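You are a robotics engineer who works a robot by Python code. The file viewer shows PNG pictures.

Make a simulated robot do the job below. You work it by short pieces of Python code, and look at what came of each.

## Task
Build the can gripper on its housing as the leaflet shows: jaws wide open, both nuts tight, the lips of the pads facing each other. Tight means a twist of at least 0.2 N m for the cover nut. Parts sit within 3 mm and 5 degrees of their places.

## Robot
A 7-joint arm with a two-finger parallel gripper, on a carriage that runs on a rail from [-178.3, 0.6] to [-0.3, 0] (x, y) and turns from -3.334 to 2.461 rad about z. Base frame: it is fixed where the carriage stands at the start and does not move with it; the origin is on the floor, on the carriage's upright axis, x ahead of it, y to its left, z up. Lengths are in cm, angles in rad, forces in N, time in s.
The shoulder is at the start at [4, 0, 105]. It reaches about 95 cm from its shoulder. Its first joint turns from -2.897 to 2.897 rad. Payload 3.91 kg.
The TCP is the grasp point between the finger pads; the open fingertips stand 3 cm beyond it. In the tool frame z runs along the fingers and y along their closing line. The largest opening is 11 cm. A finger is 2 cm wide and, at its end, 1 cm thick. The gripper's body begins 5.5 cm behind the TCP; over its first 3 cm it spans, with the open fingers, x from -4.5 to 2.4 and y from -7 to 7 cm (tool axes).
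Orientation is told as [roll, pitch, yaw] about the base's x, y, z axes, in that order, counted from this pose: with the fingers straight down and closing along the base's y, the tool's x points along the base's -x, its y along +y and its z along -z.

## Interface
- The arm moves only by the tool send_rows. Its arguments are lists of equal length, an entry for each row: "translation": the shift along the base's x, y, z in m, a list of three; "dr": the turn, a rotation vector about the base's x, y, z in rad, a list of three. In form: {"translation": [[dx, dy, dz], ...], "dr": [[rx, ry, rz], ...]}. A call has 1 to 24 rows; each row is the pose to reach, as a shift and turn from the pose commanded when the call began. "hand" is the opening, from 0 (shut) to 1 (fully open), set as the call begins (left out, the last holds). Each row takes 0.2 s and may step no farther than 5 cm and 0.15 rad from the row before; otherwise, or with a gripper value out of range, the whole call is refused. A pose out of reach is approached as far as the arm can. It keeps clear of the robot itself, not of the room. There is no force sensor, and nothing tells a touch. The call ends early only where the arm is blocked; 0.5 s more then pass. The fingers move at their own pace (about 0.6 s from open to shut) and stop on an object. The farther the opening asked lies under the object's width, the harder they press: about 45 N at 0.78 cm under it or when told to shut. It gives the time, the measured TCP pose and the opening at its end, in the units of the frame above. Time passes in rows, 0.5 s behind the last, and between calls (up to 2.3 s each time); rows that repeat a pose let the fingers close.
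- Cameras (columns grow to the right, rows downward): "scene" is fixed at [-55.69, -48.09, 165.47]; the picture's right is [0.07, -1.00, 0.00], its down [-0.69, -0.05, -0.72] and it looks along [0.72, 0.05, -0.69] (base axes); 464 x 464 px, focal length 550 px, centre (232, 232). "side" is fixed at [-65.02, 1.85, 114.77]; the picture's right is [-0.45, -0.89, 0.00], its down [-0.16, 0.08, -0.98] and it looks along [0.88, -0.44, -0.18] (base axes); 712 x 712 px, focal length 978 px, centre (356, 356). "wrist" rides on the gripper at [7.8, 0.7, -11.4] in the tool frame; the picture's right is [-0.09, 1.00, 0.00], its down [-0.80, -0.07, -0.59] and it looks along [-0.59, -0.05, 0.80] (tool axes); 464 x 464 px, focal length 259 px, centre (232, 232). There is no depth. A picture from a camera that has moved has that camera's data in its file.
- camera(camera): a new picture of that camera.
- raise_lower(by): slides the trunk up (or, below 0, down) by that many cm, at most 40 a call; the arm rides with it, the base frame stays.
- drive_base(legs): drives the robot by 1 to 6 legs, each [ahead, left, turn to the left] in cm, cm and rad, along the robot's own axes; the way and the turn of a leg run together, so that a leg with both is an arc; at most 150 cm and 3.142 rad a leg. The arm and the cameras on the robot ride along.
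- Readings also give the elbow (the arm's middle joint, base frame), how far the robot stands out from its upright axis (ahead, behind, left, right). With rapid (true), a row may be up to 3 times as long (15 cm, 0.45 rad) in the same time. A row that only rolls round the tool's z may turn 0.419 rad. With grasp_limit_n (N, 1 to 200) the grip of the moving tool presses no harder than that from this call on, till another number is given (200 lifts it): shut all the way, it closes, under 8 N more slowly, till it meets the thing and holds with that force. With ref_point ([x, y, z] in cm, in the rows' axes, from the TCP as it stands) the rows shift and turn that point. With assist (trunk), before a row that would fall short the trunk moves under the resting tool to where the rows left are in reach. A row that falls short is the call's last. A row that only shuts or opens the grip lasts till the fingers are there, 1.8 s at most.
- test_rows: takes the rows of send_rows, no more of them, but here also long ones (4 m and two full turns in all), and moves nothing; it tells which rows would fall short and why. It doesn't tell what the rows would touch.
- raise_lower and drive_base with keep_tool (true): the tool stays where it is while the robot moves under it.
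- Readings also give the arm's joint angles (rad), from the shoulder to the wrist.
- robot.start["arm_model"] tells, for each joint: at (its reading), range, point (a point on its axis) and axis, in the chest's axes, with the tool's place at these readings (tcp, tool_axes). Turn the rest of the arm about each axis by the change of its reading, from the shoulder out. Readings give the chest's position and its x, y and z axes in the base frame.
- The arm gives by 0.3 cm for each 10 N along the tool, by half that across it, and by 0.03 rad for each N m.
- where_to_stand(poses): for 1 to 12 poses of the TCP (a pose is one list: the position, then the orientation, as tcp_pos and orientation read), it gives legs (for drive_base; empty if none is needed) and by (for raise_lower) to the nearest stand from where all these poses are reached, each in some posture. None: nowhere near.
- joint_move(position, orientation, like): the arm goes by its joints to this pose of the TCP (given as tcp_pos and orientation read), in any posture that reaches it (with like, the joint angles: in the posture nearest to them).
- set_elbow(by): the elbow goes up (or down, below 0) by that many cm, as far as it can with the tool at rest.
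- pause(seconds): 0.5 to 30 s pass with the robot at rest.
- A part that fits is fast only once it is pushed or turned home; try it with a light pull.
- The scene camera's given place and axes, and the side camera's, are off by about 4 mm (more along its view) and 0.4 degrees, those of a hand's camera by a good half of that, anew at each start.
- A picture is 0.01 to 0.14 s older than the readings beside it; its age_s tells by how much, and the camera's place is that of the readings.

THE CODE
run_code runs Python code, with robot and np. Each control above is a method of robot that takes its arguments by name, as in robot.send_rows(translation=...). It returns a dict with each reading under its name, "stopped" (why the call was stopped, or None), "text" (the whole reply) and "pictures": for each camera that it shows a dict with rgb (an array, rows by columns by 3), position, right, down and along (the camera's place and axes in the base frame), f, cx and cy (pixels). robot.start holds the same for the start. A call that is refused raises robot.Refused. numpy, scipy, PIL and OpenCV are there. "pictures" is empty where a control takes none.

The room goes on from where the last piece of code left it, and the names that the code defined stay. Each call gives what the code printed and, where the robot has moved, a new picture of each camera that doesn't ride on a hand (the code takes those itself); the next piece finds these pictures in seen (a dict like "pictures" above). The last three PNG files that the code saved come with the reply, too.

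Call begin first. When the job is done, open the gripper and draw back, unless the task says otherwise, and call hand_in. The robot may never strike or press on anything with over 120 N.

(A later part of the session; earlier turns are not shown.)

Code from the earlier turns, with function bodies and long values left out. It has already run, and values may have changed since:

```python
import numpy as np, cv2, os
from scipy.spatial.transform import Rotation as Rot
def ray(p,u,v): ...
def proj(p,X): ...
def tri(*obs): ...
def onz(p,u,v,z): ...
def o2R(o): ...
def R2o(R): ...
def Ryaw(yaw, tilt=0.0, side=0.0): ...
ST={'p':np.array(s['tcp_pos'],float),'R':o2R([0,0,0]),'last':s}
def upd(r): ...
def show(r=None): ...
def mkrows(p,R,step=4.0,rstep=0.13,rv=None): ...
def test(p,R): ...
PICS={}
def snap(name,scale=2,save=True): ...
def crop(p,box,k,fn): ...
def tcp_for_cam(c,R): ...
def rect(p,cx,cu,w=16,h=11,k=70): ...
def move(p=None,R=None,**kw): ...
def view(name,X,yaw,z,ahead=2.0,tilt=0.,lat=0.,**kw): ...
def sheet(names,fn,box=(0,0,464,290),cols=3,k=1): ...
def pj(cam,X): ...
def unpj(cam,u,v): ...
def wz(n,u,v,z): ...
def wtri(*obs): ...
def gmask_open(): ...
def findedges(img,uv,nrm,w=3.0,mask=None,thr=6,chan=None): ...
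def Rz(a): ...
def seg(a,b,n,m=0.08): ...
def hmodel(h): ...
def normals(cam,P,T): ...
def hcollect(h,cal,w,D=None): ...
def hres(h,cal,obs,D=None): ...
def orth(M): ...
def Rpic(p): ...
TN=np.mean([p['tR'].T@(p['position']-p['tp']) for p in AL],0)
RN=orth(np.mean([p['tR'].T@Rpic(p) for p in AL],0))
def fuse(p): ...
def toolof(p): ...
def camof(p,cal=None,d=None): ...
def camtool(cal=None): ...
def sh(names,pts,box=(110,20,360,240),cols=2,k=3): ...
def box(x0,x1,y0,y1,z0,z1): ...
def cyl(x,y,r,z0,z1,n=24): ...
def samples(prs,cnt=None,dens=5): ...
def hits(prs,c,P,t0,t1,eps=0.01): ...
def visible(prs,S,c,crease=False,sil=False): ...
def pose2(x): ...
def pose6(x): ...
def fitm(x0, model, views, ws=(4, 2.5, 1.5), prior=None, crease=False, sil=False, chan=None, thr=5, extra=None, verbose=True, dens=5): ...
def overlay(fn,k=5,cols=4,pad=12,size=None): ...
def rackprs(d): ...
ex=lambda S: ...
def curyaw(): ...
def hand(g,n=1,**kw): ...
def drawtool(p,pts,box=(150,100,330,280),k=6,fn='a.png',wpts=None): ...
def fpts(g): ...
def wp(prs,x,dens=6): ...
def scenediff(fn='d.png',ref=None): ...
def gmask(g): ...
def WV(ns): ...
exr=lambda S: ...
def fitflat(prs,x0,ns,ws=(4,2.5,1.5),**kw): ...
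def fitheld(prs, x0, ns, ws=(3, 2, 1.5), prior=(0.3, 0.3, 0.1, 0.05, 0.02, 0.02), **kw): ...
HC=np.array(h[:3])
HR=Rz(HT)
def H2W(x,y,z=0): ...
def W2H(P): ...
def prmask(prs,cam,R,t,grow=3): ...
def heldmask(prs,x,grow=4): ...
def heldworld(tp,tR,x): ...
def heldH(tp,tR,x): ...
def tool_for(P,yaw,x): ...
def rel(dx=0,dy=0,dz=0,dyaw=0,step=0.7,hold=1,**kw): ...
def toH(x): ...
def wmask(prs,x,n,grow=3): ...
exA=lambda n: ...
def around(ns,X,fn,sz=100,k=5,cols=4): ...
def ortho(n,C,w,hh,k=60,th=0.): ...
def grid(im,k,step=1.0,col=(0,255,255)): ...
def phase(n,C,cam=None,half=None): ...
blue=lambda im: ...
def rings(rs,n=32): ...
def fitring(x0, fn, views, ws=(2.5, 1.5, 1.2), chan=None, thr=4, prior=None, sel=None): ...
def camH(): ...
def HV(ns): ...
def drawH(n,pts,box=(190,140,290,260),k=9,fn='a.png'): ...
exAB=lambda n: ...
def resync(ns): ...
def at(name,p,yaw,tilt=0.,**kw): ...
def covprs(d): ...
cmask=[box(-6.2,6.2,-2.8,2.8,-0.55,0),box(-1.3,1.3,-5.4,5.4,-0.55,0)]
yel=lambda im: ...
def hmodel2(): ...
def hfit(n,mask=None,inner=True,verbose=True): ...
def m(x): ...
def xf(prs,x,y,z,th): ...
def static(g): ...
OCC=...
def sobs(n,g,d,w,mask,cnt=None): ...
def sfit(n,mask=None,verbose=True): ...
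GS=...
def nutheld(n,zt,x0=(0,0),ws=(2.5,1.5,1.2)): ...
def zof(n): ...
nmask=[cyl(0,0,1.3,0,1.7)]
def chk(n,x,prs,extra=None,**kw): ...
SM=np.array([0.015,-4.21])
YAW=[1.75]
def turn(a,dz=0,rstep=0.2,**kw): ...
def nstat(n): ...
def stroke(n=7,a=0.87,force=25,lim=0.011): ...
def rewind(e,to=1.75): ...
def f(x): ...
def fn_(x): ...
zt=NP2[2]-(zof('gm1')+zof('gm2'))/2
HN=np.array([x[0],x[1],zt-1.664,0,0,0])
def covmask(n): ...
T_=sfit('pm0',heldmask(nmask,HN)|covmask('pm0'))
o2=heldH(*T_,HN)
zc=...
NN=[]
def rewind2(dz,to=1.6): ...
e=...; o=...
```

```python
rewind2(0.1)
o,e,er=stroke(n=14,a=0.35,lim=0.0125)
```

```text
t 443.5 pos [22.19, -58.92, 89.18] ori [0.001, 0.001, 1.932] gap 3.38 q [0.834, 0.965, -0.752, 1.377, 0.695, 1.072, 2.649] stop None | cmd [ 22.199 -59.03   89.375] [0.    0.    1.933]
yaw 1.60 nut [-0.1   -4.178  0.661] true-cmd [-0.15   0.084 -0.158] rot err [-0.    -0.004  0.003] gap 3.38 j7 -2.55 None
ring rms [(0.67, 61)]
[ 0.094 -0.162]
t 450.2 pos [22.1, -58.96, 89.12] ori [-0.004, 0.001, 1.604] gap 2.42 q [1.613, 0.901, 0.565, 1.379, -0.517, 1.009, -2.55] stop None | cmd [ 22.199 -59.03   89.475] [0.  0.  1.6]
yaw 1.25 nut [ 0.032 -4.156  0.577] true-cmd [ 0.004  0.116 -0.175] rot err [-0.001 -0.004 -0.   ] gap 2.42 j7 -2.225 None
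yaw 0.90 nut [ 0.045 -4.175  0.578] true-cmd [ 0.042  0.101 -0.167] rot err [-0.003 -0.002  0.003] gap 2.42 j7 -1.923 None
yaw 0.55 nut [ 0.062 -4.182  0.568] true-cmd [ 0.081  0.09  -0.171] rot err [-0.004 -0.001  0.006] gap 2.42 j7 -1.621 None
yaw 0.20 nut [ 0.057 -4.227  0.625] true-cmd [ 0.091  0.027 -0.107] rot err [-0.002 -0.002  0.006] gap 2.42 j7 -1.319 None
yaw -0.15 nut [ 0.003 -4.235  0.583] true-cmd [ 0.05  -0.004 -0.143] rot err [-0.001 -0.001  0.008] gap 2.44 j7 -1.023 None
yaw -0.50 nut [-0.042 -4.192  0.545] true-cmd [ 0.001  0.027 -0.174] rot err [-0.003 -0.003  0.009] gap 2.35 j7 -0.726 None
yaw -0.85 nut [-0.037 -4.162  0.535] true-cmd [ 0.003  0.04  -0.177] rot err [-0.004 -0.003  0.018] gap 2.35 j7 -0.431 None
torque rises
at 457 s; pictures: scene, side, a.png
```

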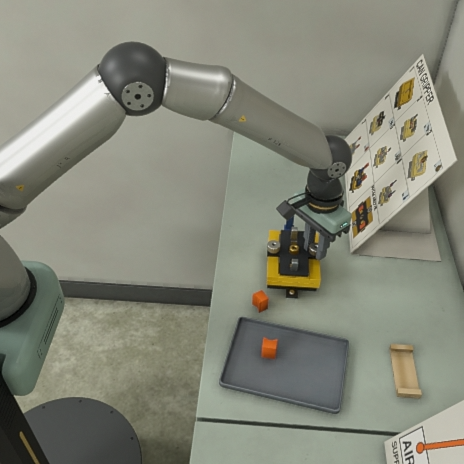

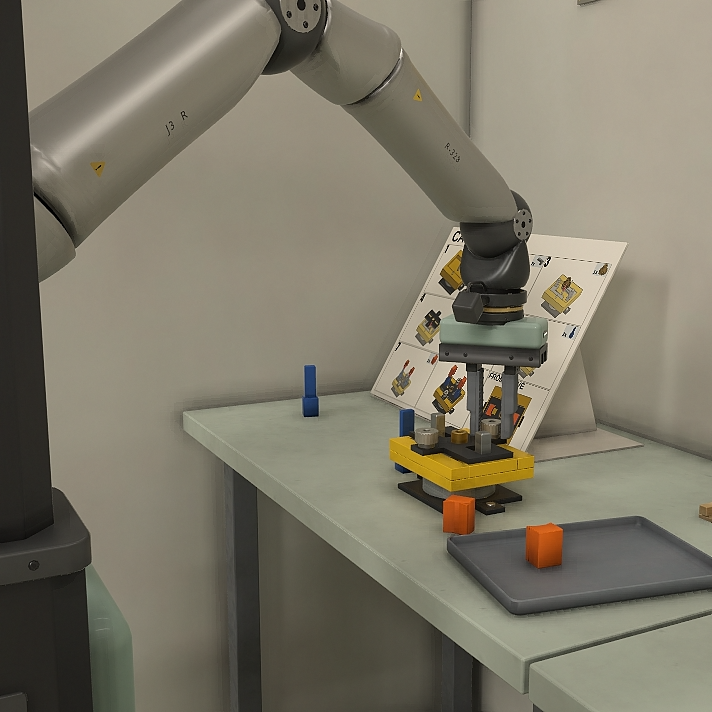

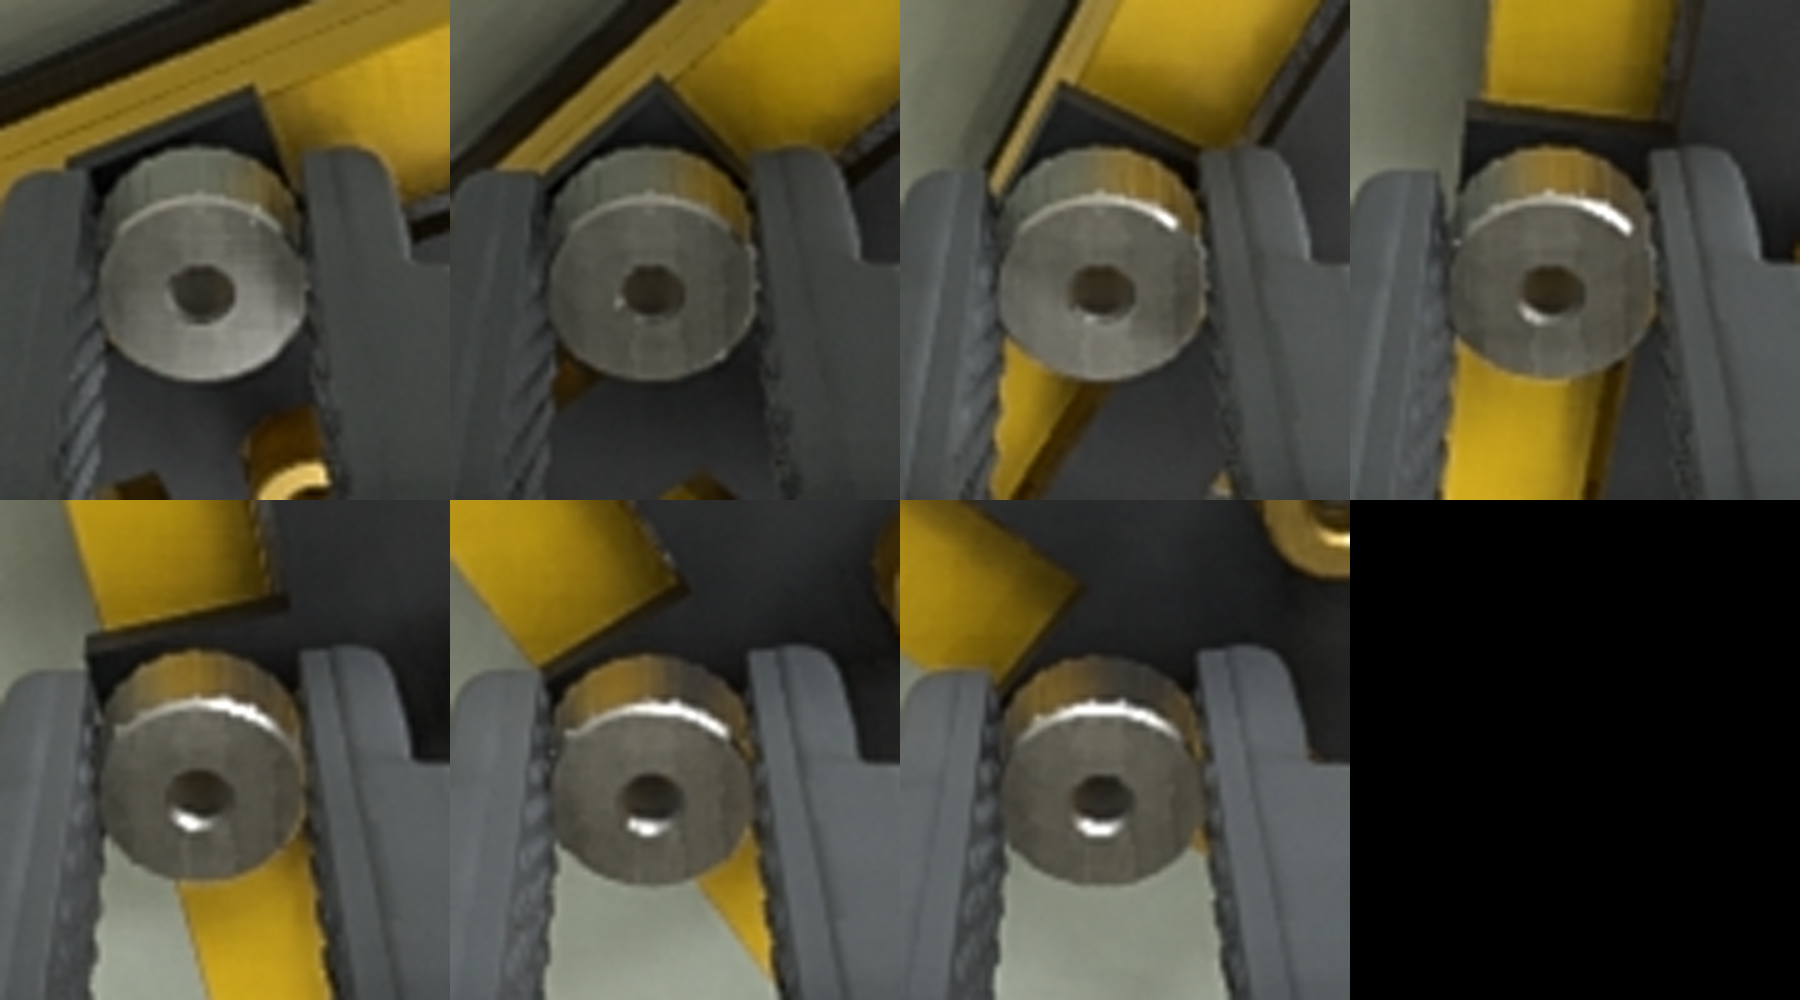

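```python
for i in range(3):
    turn(-0.12);o,e,er=nstat('tu%d'%i)
    if er[2]>0.0175: break
hand(0.31,n=4);o,e,er=nstat('tr0')
rel(dz=6,step=1.5)
B1=[32.6,-54.3]
move([28,-55,96],Ryaw(-np.pi/2),hand=1.0)
view('b10',B1,-np.pi/2,93,0.5)
view('b11',B1,-np.pi,93,-1)
view('b12',B1,-2.3,93,-2)
view('b13',B1,0.9,93,0.5)
view('b14',[32.6,-52],-np.pi/2-0.3,93.5,1.0,tilt=0.55,rstep=0.1)
AR=around(['b10','b11','b12','b13','b14'],[32.6,-54.3,84],'a.png',sz=130,k=5,cols=3)
```

```text
yaw -0.97 nut [-0.043 -4.153  0.541] true-cmd [-0.     0.04  -0.171] rot err [-0.003 -0.001  0.011] gap 2.35 j7 -0.323 None
yaw -1.09 nut [-0.039 -4.146  0.541] true-cmd [ 0.003  0.041 -0.17 ] rot err [-0.003 -0.     0.011] gap 2.35 j7 -0.206 None
yaw -1.21 nut [-0.033 -4.149  0.546] true-cmd [ 0.005  0.038 -0.166] rot err [-0.005 -0.     0.014] gap 2.35 j7 -0.106 None
t 460.1 pos [22.11, -58.94, 89.08] ori [-0.001, -0.002, -1.207] gap 3.44 q [1.237, 0.827, -0.056, 1.379, 0.052, 0.935, -0.099] stop None | cmd [ 22.199 -59.03   89.368] [ 0.    0.   -1.21]
yaw -1.21 nut [-0.043 -4.185  0.494] true-cmd [-0.005 -0.01  -0.218] rot err [-0.002  0.     0.004] gap 3.44 j7 -0.099 None
t 461.3 pos [22.26, -58.96, 95.2] ori [-0.001, -0.002, -1.207] gap 3.44 q [1.232, 0.749, -0.065, 1.344, 0.051, 1.051, -0.098] stop None | cmd [ 22.199 -59.03   95.368] [ 0.    0.   -1.21]
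t 462.4 pos [27.79, -54.84, 95.67] ori [0.0, -0.005, -1.57] gap 10.95 q [1.063, 0.695, -0.148, 1.429, 0.11, 1.021, 0.337] stop None | cmd [ 28. -55.  96.] [ 0.     0.    -1.571]
t 463.2 pos [32.41, -54.76, 92.82] ori [-0.001, -0.001, -1.568] gap 10.95 q [1.002, 0.778, -0.141, 1.365, 0.117, 1.002, 0.401] stop None | cmd [ 32.6 -54.8  93. ] [ 0.     0.    -1.571]
t 466.3 pos [33.68, -54.23, 92.8] ori [-0.001, -0.002, -3.141] gap 10.95 q [0.784, 0.833, -0.478, 1.354, 0.401, 1.051, 1.813] stop None | cmd [ 33.6 -54.3  93. ] [ 0.     0.    -3.142]
t 468.1 pos [33.9, -52.75, 92.91] ori [0.005, -0.003, -2.295] gap 10.95 q [0.864, 0.766, -0.3, 1.417, 0.246, 0.991, 1.077] stop None | cmd [ 33.933 -52.809  93.   ] [ 0.   0.  -2.3]
t 472.9 pos [33.03, -53.69, 92.68] ori [0.005, -0.004, 1.475] gap 10.95 q [0.398, 1.517, -1.705, 1.395, 1.538, 1.716, 3.009] stop None | cmd [ 32.911 -53.908  93.   ] [0.  0.  0.9]
t 473.9 pos [33.26, -53.6, 92.67] ori [0.005, -0.004, 1.475] gap 10.95 q [0.398, 1.515, -1.703, 1.395, 1.536, 1.714, 3.011] stop None | cmd [ 32.304 -52.955  93.5  ] [-0.    -0.55  -1.871]
!! off by [ 0.956 -0.645 -0.83 ] ['out of reach, approached as far as the arm can: row 1 (row 1: joint 7 at its end (1 is at the shoulder); short by 0.0 cm and 0.105 rad)']
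at 474 s; pictures: scene, side, a.png
```

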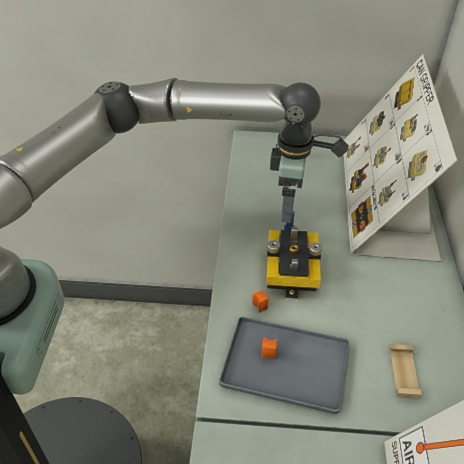

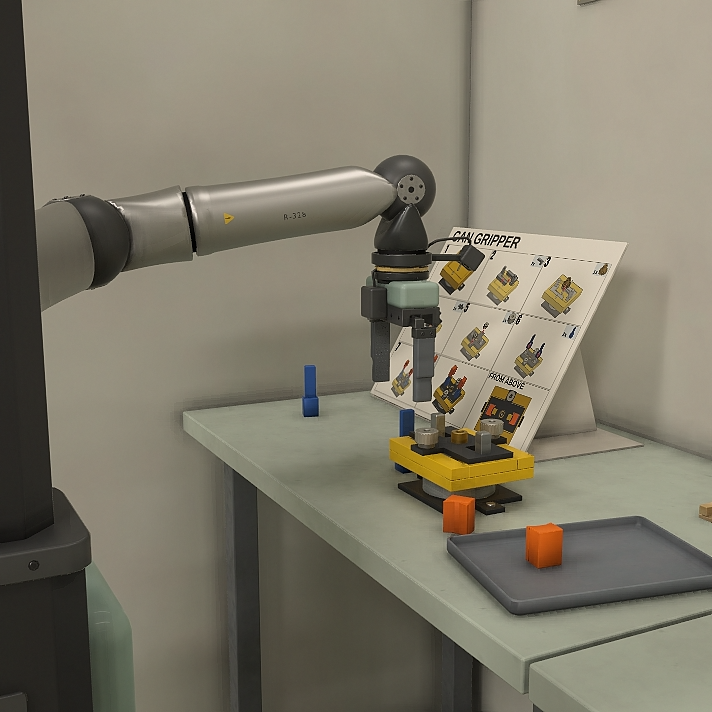

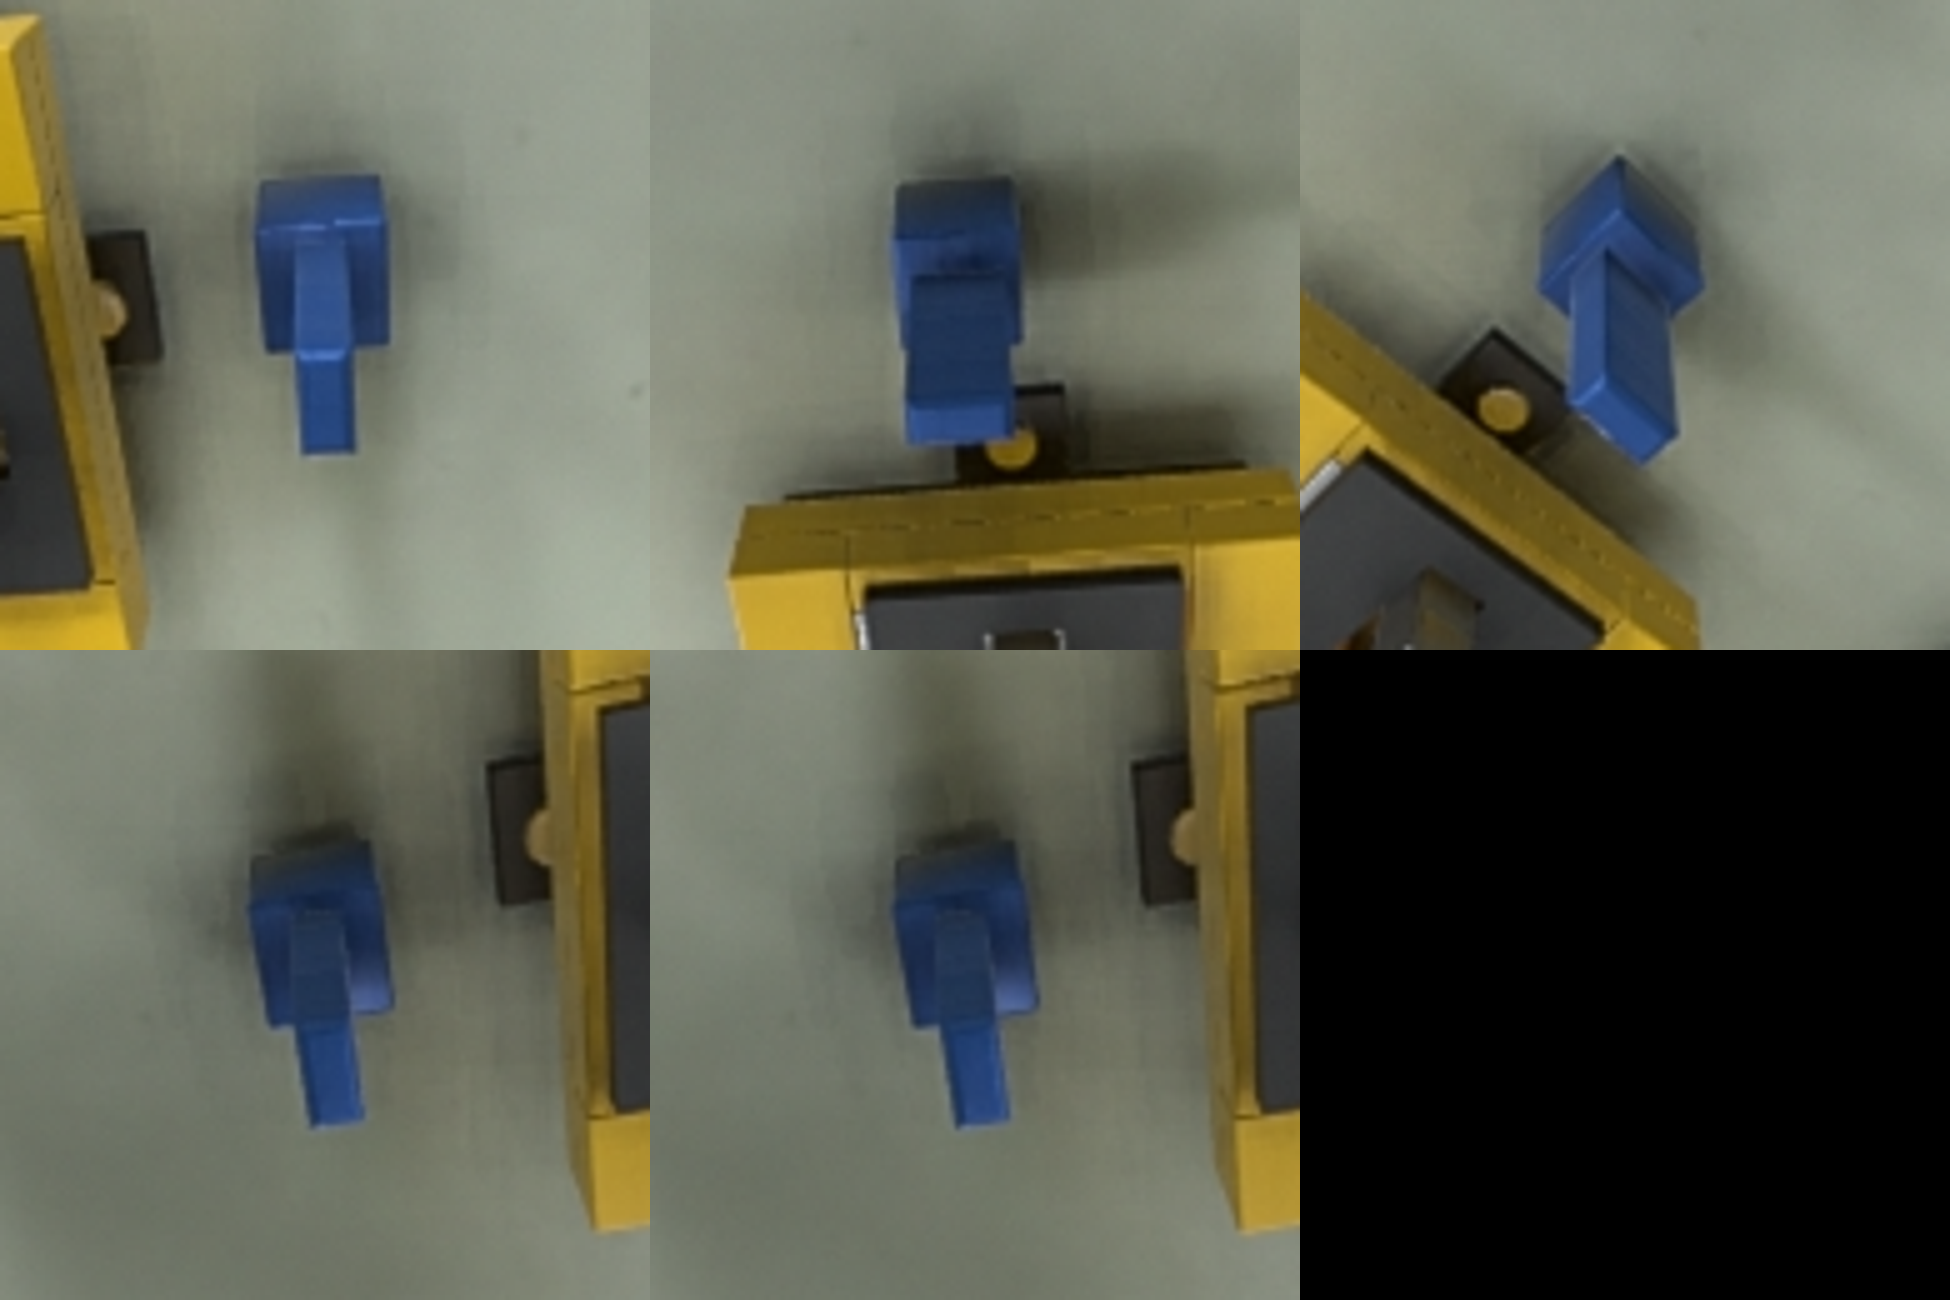

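```python
for n in('b13','b14'):
    p=PICS[n];R_=orth(Rpic(p)@RN.T+p['tR']);p['fR']=R_;p['fp']=(p['tp']+p['position']-R_@TN)/2
ST['p']=PICS['b14']['fp'].copy();ST['R']=PICS['b14']['fR'].copy();print(ST['p'],R2o(ST['R']))
_move2=move
def move(p=None,R=None,rv=None,**kw):
    if R is not None and rv is None:
        v=Rot.from_matrix(R@ST['R'].T).as_rotvec();j7=ST['last']['joint angles'][6]
        if abs(j7-0.85*v[2])>2.95 and abs(v[2])>0.5: raise RuntimeError('joint 7 would run out: %.2f %.2f'%(j7,v[2]))
    r=_move2(p,R,rv=rv,**kw)
    if 'out of reach' in r['text']:
        ST['p']=ST['mp'].copy();ST['R']=ST['mR'].copy();raise RuntimeError('fell short: '+r['text'])
    return r
move(ST['p']+[0,0,2.5],Ryaw(1.9))
move([30,-54,95],Ryaw(-3.0))
ns=[]
for i,(P_,yw) in enumerate([(H2W(3,0,8),-2.3),(H2W(0,-2,8),-np.pi/2),(H2W(2,-1,8),-0.8),(H2W(2,0,8),0)]):
    at('rs%d'%i,P_,yw);ns.append('rs%d'%i)
OCC.append(cyl(0,-4.2,1.4,0.7,2.5))
e,er=resync(ns)
for n in ns: sfit(n)
sheet(ns,'a.png',box=(100,20,380,260),cols=2,k=3)
```

```text
[ 33.286 -53.514  92.646] [ 0.003 -0.004  1.476]
t 475.1 pos [33.17, -53.71, 95.22] ori [-0.005, 0.005, 1.895] gap 10.95 q [0.398, 1.47, -1.71, 1.388, 1.503, 1.724, 2.59] stop None | cmd [ 33.286 -53.514  95.146] [0.  0.  1.9]
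t 477.6 pos [29.9, -54.05, 95.03] ori [-0.004, 0.009, -3.002] gap 10.95 q [0.422, 1.381, -1.604, 1.431, 1.391, 1.637, 1.141] stop None | cmd [ 30. -54.  95.] [ 0.  0. -3.]
t 479.3 pos [25.02, -54.99, 93.38] ori [-0.007, 0.004, -2.297] gap 10.95 q [0.476, 1.363, -1.546, 1.489, 1.36, 1.571, 0.337] stop None | cmd [ 25.213 -54.836  93.293] [ 0.   0.  -2.3]
t 481.0 pos [22.11, -56.91, 93.42] ori [-0.003, 0.008, -1.574] gap 10.95 q [0.555, 1.326, -1.499, 1.445, 1.312, 1.536, -0.414] stop None | cmd [ 22.203 -56.821  93.293] [ 0.     0.    -1.571]
t 482.6 pos [23.91, -55.92, 93.24] ori [-0.002, 0.004, -0.803] gap 10.95 q [0.511, 1.299, -1.461, 1.468, 1.281, 1.494, -1.15] stop None | cmd [ 24.208 -55.831  93.293] [ 0.   0.  -0.8]
t 484.5 pos [24.07, -54.88, 93.42] ori [-0.002, 0.003, 0.002] gap 10.95 q [0.49, 1.227, -1.398, 1.513, 1.211, 1.424, -1.95] stop None | cmd [ 24.213 -54.831  93.293] [ 0.  0. -0.]
offset [-0.134 -0.08   0.062] [ 0.004  0.004 -0.001]
sfit n 174 rms 0.50 tool in H [ 2.9   -0.126  8.013] ori [-0.007  0.004 -2.291] true-cmd [ 0.034 -0.045 -0.049]
sfit n 229 rms 0.43 tool in H [-0.069 -2.133  8.1  ] ori [-0.005  0.007 -1.567] true-cmd [ 0.065 -0.053  0.038]
sfit n 191 rms 0.31 tool in H [ 1.876 -1.065  8.031] ori [-0.003  0.005 -0.796] true-cmd [ 0.01   0.016 -0.031]
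sfit n 196 rms 0.37 tool in H [ 1.97  -0.005  8.096] ori [-0.002  0.003  0.008] true-cmd [0.104 0.076 0.034]
at 484 s; pictures: scene, side, a.png
```

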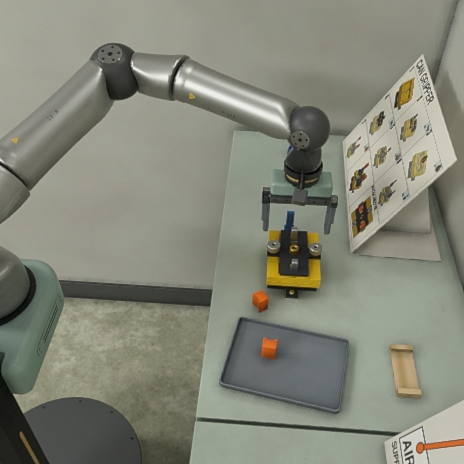

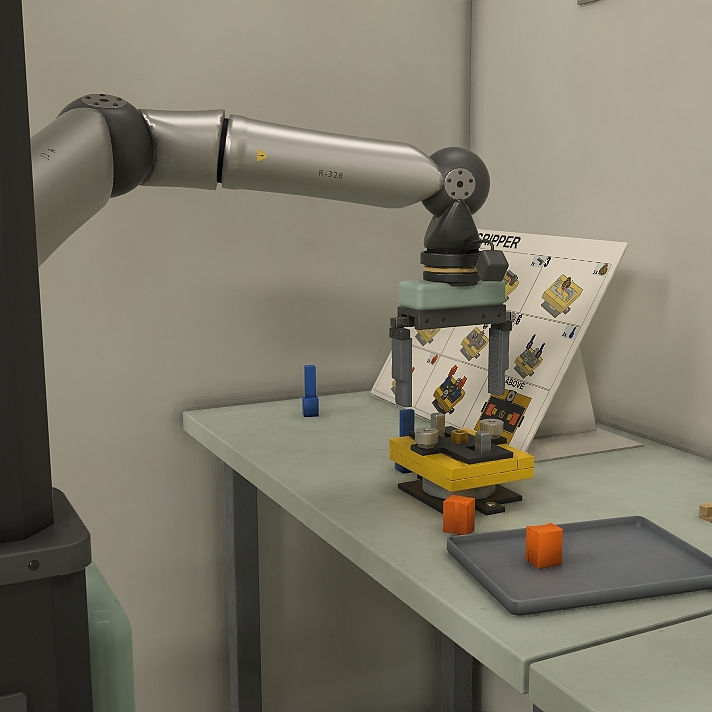

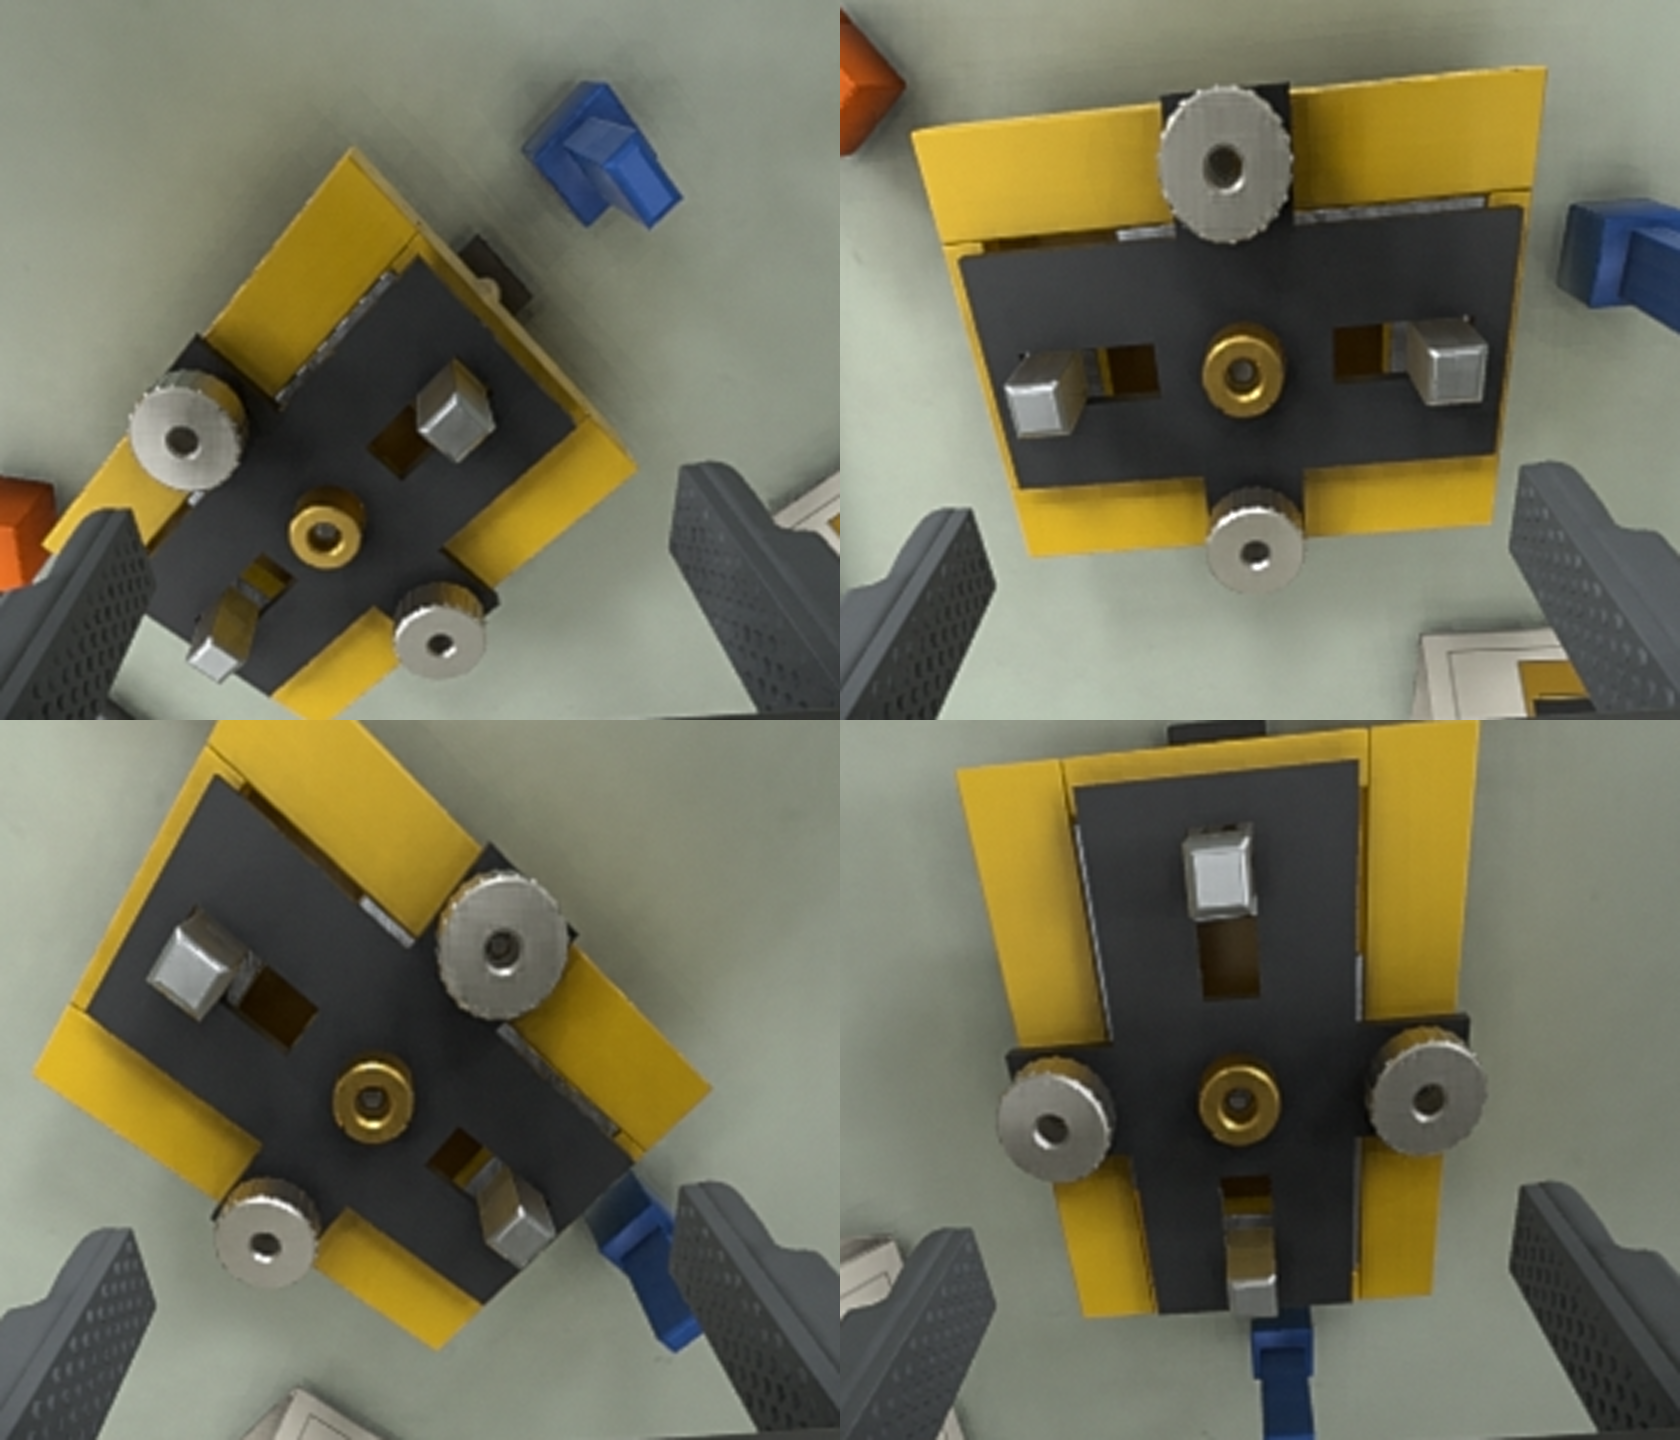

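```python
ST['R']=Rot.from_rotvec(er).as_matrix()@ST['R']
move(H2W(0,0,10),Ryaw(-1.2))
r=robot.set_elbow(by=25);upd(r);print(r['text'])
ns=[]
for i,(P_,yw) in enumerate([(H2W(2,-1,8),-0.8),(H2W(0,-2,8),-np.pi/2),(H2W(0,0,8),-2.3),(H2W(0,-3,8),-1.3)]):
    at('rt%d'%i,P_,yw);ns.append('rt%d'%i)
e,er=resync(ns)
for n in ns: sfit(n)
```

```text
t 486.9 pos [22.18, -54.91, 95.48] ori [-0.005, 0.002, -1.205] gap 10.95 q [0.496, 1.288, -1.522, 1.522, 1.278, 1.534, -0.801] stop None | cmd [ 22.213 -54.821  95.293] [ 0.  -0.  -1.2]
time_s: 489.5
tcp_pos: [22.09, -54.86, 95.25]
orientation: [-0.008, 0.001, -1.202]
finger_gap: 10.95
joint angles: [1.246, 0.654, -0.002, 1.524, -0.009, 0.965, -0.04]
elbow: [12.4, -24.97, 133.47]
out of reach, approached as far as the arm can: row 1
trunk travel left (down, up): [-50.0, 9.0]
robot x, y, heading: [0.19, -0.08, -0.001]
stands out: [29.1, 199.4, 22.0, 60.3]
chest position: [0.01, 0.04, 105.34]
chest axes: [[1.0, 0.0, 0.0002], [0.0, 1.0, 0.0001], [-0.0002, -0.0001, 1.0]]
t 491.0 pos [24.19, -55.76, 93.26] ori [-0.007, 0.005, -0.801] gap 10.95 q [1.276, 0.719, 0.082, 1.47, -0.077, 0.956, -0.368] stop None | cmd [ 24.208 -55.831  93.293] [ 0.   0.  -0.8]
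t 492.8 pos [22.17, -56.93, 93.19] ori [-0.01, 0.003, -1.571] gap 10.95 q [1.189, 0.731, -0.108, 1.45, 0.08, 0.969, 0.257] stop None | cmd [ 22.203 -56.821  93.293] [ 0.    -0.    -1.571]
t 494.3 pos [22.11, -54.86, 93.15] ori [-0.007, 0.001, -2.303] gap 10.95 q [1.07, 0.7, -0.264, 1.534, 0.208, 0.942, 0.906] stop None | cmd [ 22.213 -54.821  93.293] [ 0.   0.  -2.3]
t 496.4 pos [22.25, -57.9, 93.22] ori [-0.01, 0.003, -1.304] gap 10.95 q [1.234, 0.752, -0.047, 1.41, 0.028, 0.984, 0.017] stop None | cmd [ 22.198 -57.821  93.293] [ 0.   0.  -1.3]
offset [-0.022 -0.002 -0.021] [ 0.002  0.008 -0.002]
sfit n 204 rms 0.29 tool in H [ 2.056 -0.984  8.017] ori [-0.008  0.005 -0.794] true-cmd [0.078 0.017 0.038]
sfit n 233 rms 0.44 tool in H [ 0.045 -2.054  8.037] ori [-0.01   0.002 -1.566] true-cmd [ 0.066 -0.052  0.058]
sfit n 221 rms 0.32 tool in H [ 0.027 -0.027  8.039] ori [-0.01  -0.    -2.298] true-cmd [ 0.048 -0.026  0.06 ]
sfit n 211 rms 0.29 tool in H [ 0.033 -3.029  7.99 ] ori [-0.009  0.004 -1.296] true-cmd [ 0.054 -0.027  0.011]
at 496 s; pictures: scene, side
```

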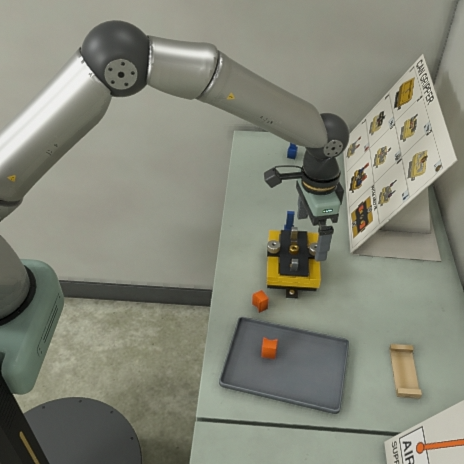

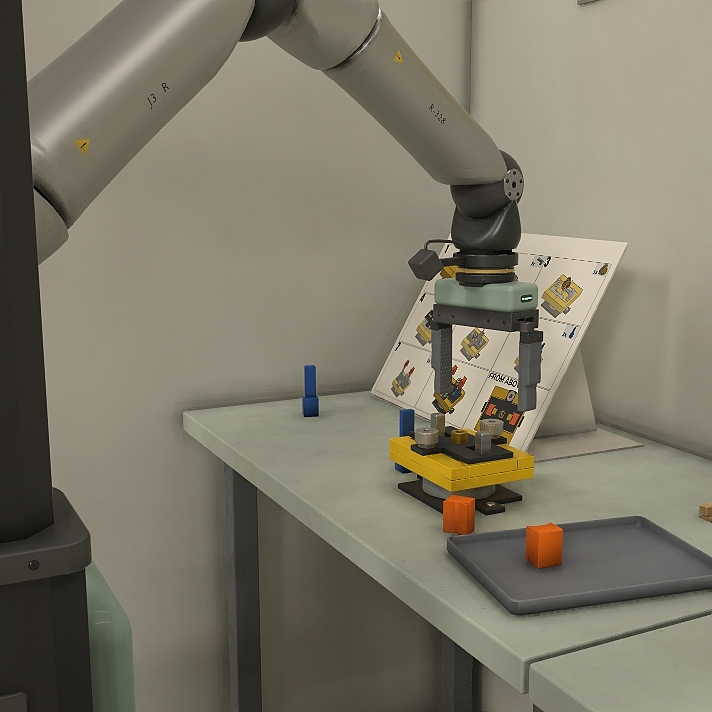

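```python
def resyncR(ns):
    d=np.mean([Rot.from_matrix(PICS[n]['cR'].T@toolof(PICS[n])[1]).as_rotvec() for n in ns],0);print('tool rot offset',d)
    ST['R']=ST['R']@Rot.from_rotvec(d).as_matrix()
resyncR(ns);ST['p']=ST['p']+[0.05,-0.02,0.03]
OCC2=OCC.pop()
move(H2W(*SM,7.5),Ryaw(-1.21),hand=0.31,hold=4);YAW[0]=-1.21
HN=np.array([0,0,-3.445,0,0,0])
move(H2W(*SM,0.74+3.445),step=1,hold=1)
o,e,er=nstat('tv0');print(nutheld('tv0',-1.782)[0])
rel(dx=SM[0]-o[0],dy=SM[1]-o[1],verbose=False)
hand(0,n=5,grasp_limit_n=25);o,e,er=nstat('tv1')
NN=['tv1']
for i in range(6):
    turn(-0.12);o,e,er=nstat('tu%d'%i);NN.append('tu%d'%i)
    if er[2]>0.0165: break
sheet(NN,'a.png',box=(205,165,265,235),cols=4,k=7)
```

```text
tool rot offset [0.009 0.003 0.002]
t 497.9 pos [22.09, -58.85, 92.82] ori [0.004, -0.003, -1.21] gap 7.43 q [1.262, 0.78, -0.021, 1.37, 0.021, 0.988, -0.077] stop None | cmd [ 22.208 -59.031  92.793] [ 0.    0.   -1.21]
t 499.4 pos [22.15, -58.9, 89.52] ori [0.002, -0.003, -1.21] gap 3.9 q [1.276, 0.826, 0.003, 1.384, 0.0, 0.929, -0.063] stop None | cmd [ 22.208 -59.031  89.478] [ 0.    0.   -1.21]
yaw -1.21 nut [ 0.001 -4.172  0.735] true-cmd [-0.023  0.045 -0.005] rot err [-0.002 -0.003  0.001] gap 3.9 j7 -0.063 None
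ring rms [(0.33, 63)]
[ 0.069 -0.005]
t 501.7 pos [22.14, -58.91, 89.5] ori [0.003, -0.004, -1.211] gap 2.34 q [1.276, 0.827, 0.003, 1.382, 0.002, 0.93, -0.065] stop None | cmd [ 22.222 -59.069  89.478] [ 0.    0.   -1.21]
yaw -1.21 nut [ 0.006 -4.171  0.727] true-cmd [-0.036  0.084 -0.013] rot err [-0.002 -0.004  0.001] gap 2.34 j7 -0.065 None
yaw -1.33 nut [ 0.011 -4.174  0.724] true-cmd [-0.029  0.082 -0.016] rot err [-0.002 -0.003  0.009] gap 2.34 j7 0.033 None
yaw -1.45 nut [ 0.025 -4.193  0.732] true-cmd [-0.016  0.059 -0.008] rot err [-0.001 -0.003  0.012] gap 2.35 j7 0.133 None
yaw -1.57 nut [ 0.043 -4.192  0.744] true-cmd [0.003 0.062 0.003] rot err [-0.002 -0.003  0.012] gap 2.34 j7 0.236 None
yaw -1.69 nut [ 0.059 -4.204  0.745] true-cmd [0.022 0.05  0.005] rot err [-0.002 -0.003  0.009] gap 2.35 j7 0.342 None
yaw -1.81 nut [ 0.04  -4.214  0.752] true-cmd [0.012 0.049 0.012] rot err [-0.004  0.001  0.008] gap 2.39 j7 0.445 None
yaw -1.93 nut [ 0.016 -4.224  0.735] true-cmd [-0.01   0.038 -0.005] rot err [-0.004  0.001  0.007] gap 2.39 j7 0.552 None
at 505 s; pictures: scene, side, a.png
```

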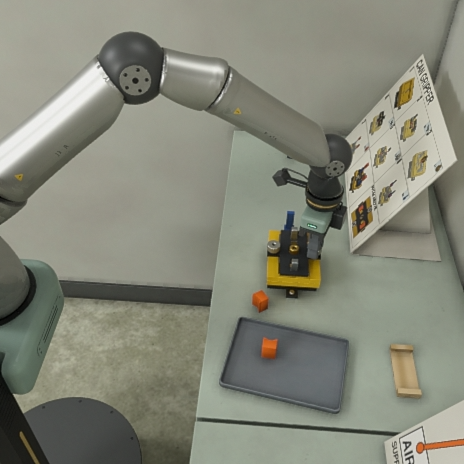

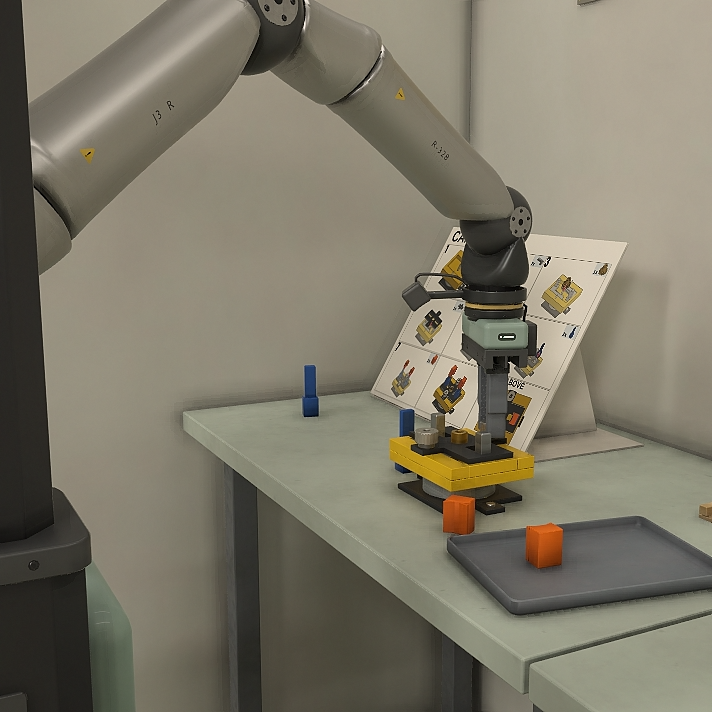

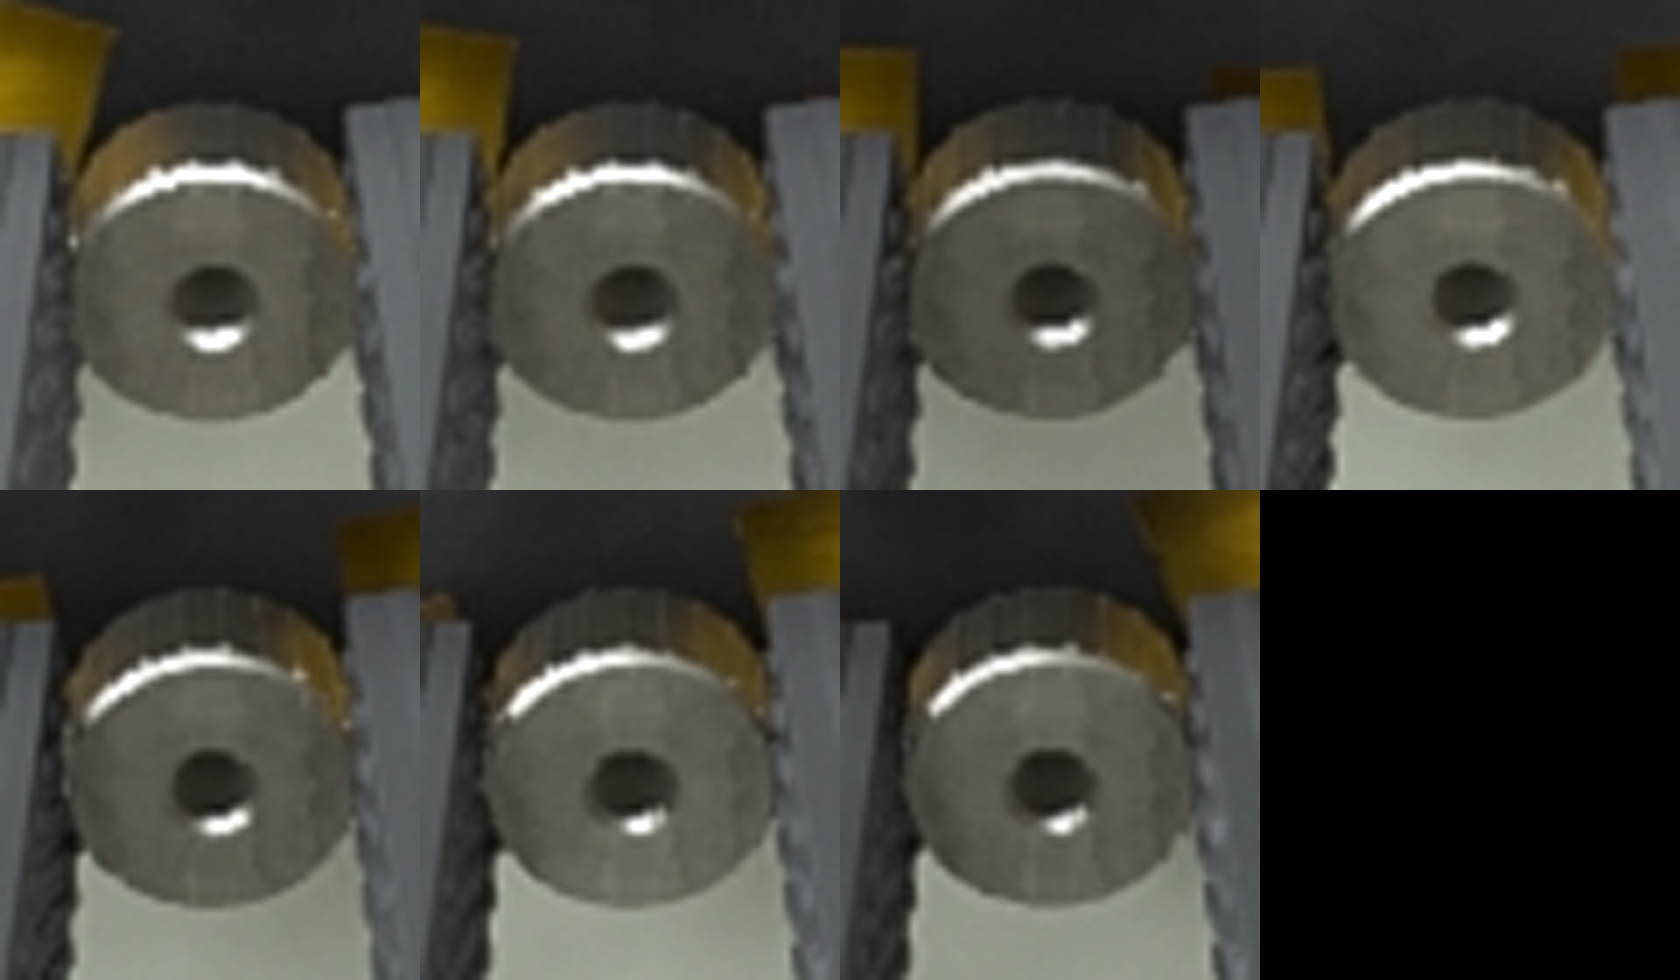

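```python
hand(0.31,n=4);o,e,er=nstat('tw0')
hand(0,n=5,grasp_limit_n=36);o,e,er=nstat('tw1');NN=['tw1']
for i in range(4):
    turn(-0.1);o,e,er=nstat('tu%d'%i);NN.append('tu%d'%i)
    if er[2]>0.015: break
sheet(NN,'a.png',box=(205,165,265,235),cols=5,k=6)
hand(0.31,n=4);o,e,er=nstat('tw2')
```

```text
t 505.9 pos [22.08, -58.99, 89.54] ori [0.003, -0.004, -1.929] gap 3.41 q [1.164, 0.834, -0.173, 1.381, 0.161, 0.935, 0.552] stop None | cmd [ 22.222 -59.069  89.478] [ 0.    0.   -1.93]
yaw -1.93 nut [ 0.01  -4.227  0.737] true-cmd [-0.018  0.035 -0.003] rot err [-0.004  0.     0.004] gap 3.41 j7 0.552 None
t 507.5 pos [22.08, -58.99, 89.54] ori [0.003, -0.004, -1.929] gap 2.4 q [1.164, 0.834, -0.173, 1.381, 0.161, 0.935, 0.552] stop None | cmd [ 22.222 -59.069  89.478] [ 0.    0.   -1.93]
yaw -1.93 nut [ 0.011 -4.227  0.737] true-cmd [-0.02   0.035 -0.003] rot err [-0.004 -0.     0.004] gap 2.4 j7 0.552 None
yaw -2.03 nut [ 0.018 -4.211  0.737] true-cmd [-0.006  0.051 -0.003] rot err [-0.004  0.001  0.006] gap 2.36 j7 0.637 None
yaw -2.13 nut [ 0.011 -4.216  0.724] true-cmd [-0.013  0.042 -0.016] rot err [-0.003  0.001  0.009] gap 2.35 j7 0.721 None
yaw -2.23 nut [ 0.019 -4.211  0.717] true-cmd [ 0.     0.047 -0.023] rot err [-0.003  0.003  0.014] gap 2.31 j7 0.803 None
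yaw -2.33 nut [ 0.029 -4.213  0.721] true-cmd [ 0.01   0.042 -0.019] rot err [-0.002  0.003  0.013] gap 2.31 j7 0.89 None
t 510.8 pos [22.1, -58.99, 89.54] ori [0.001, -0.004, -2.332] gap 3.45 q [1.103, 0.846, -0.272, 1.379, 0.248, 0.948, 0.901] stop None | cmd [ 22.222 -59.069  89.478] [ 0.    0.   -2.33]
yaw -2.33 nut [ 0.024 -4.212  0.729] true-cmd [ 0.004  0.046 -0.011] rot err [-0.003  0.003  0.001] gap 3.45 j7 0.901 None
at 511 s; pictures: scene, side, a.png
```

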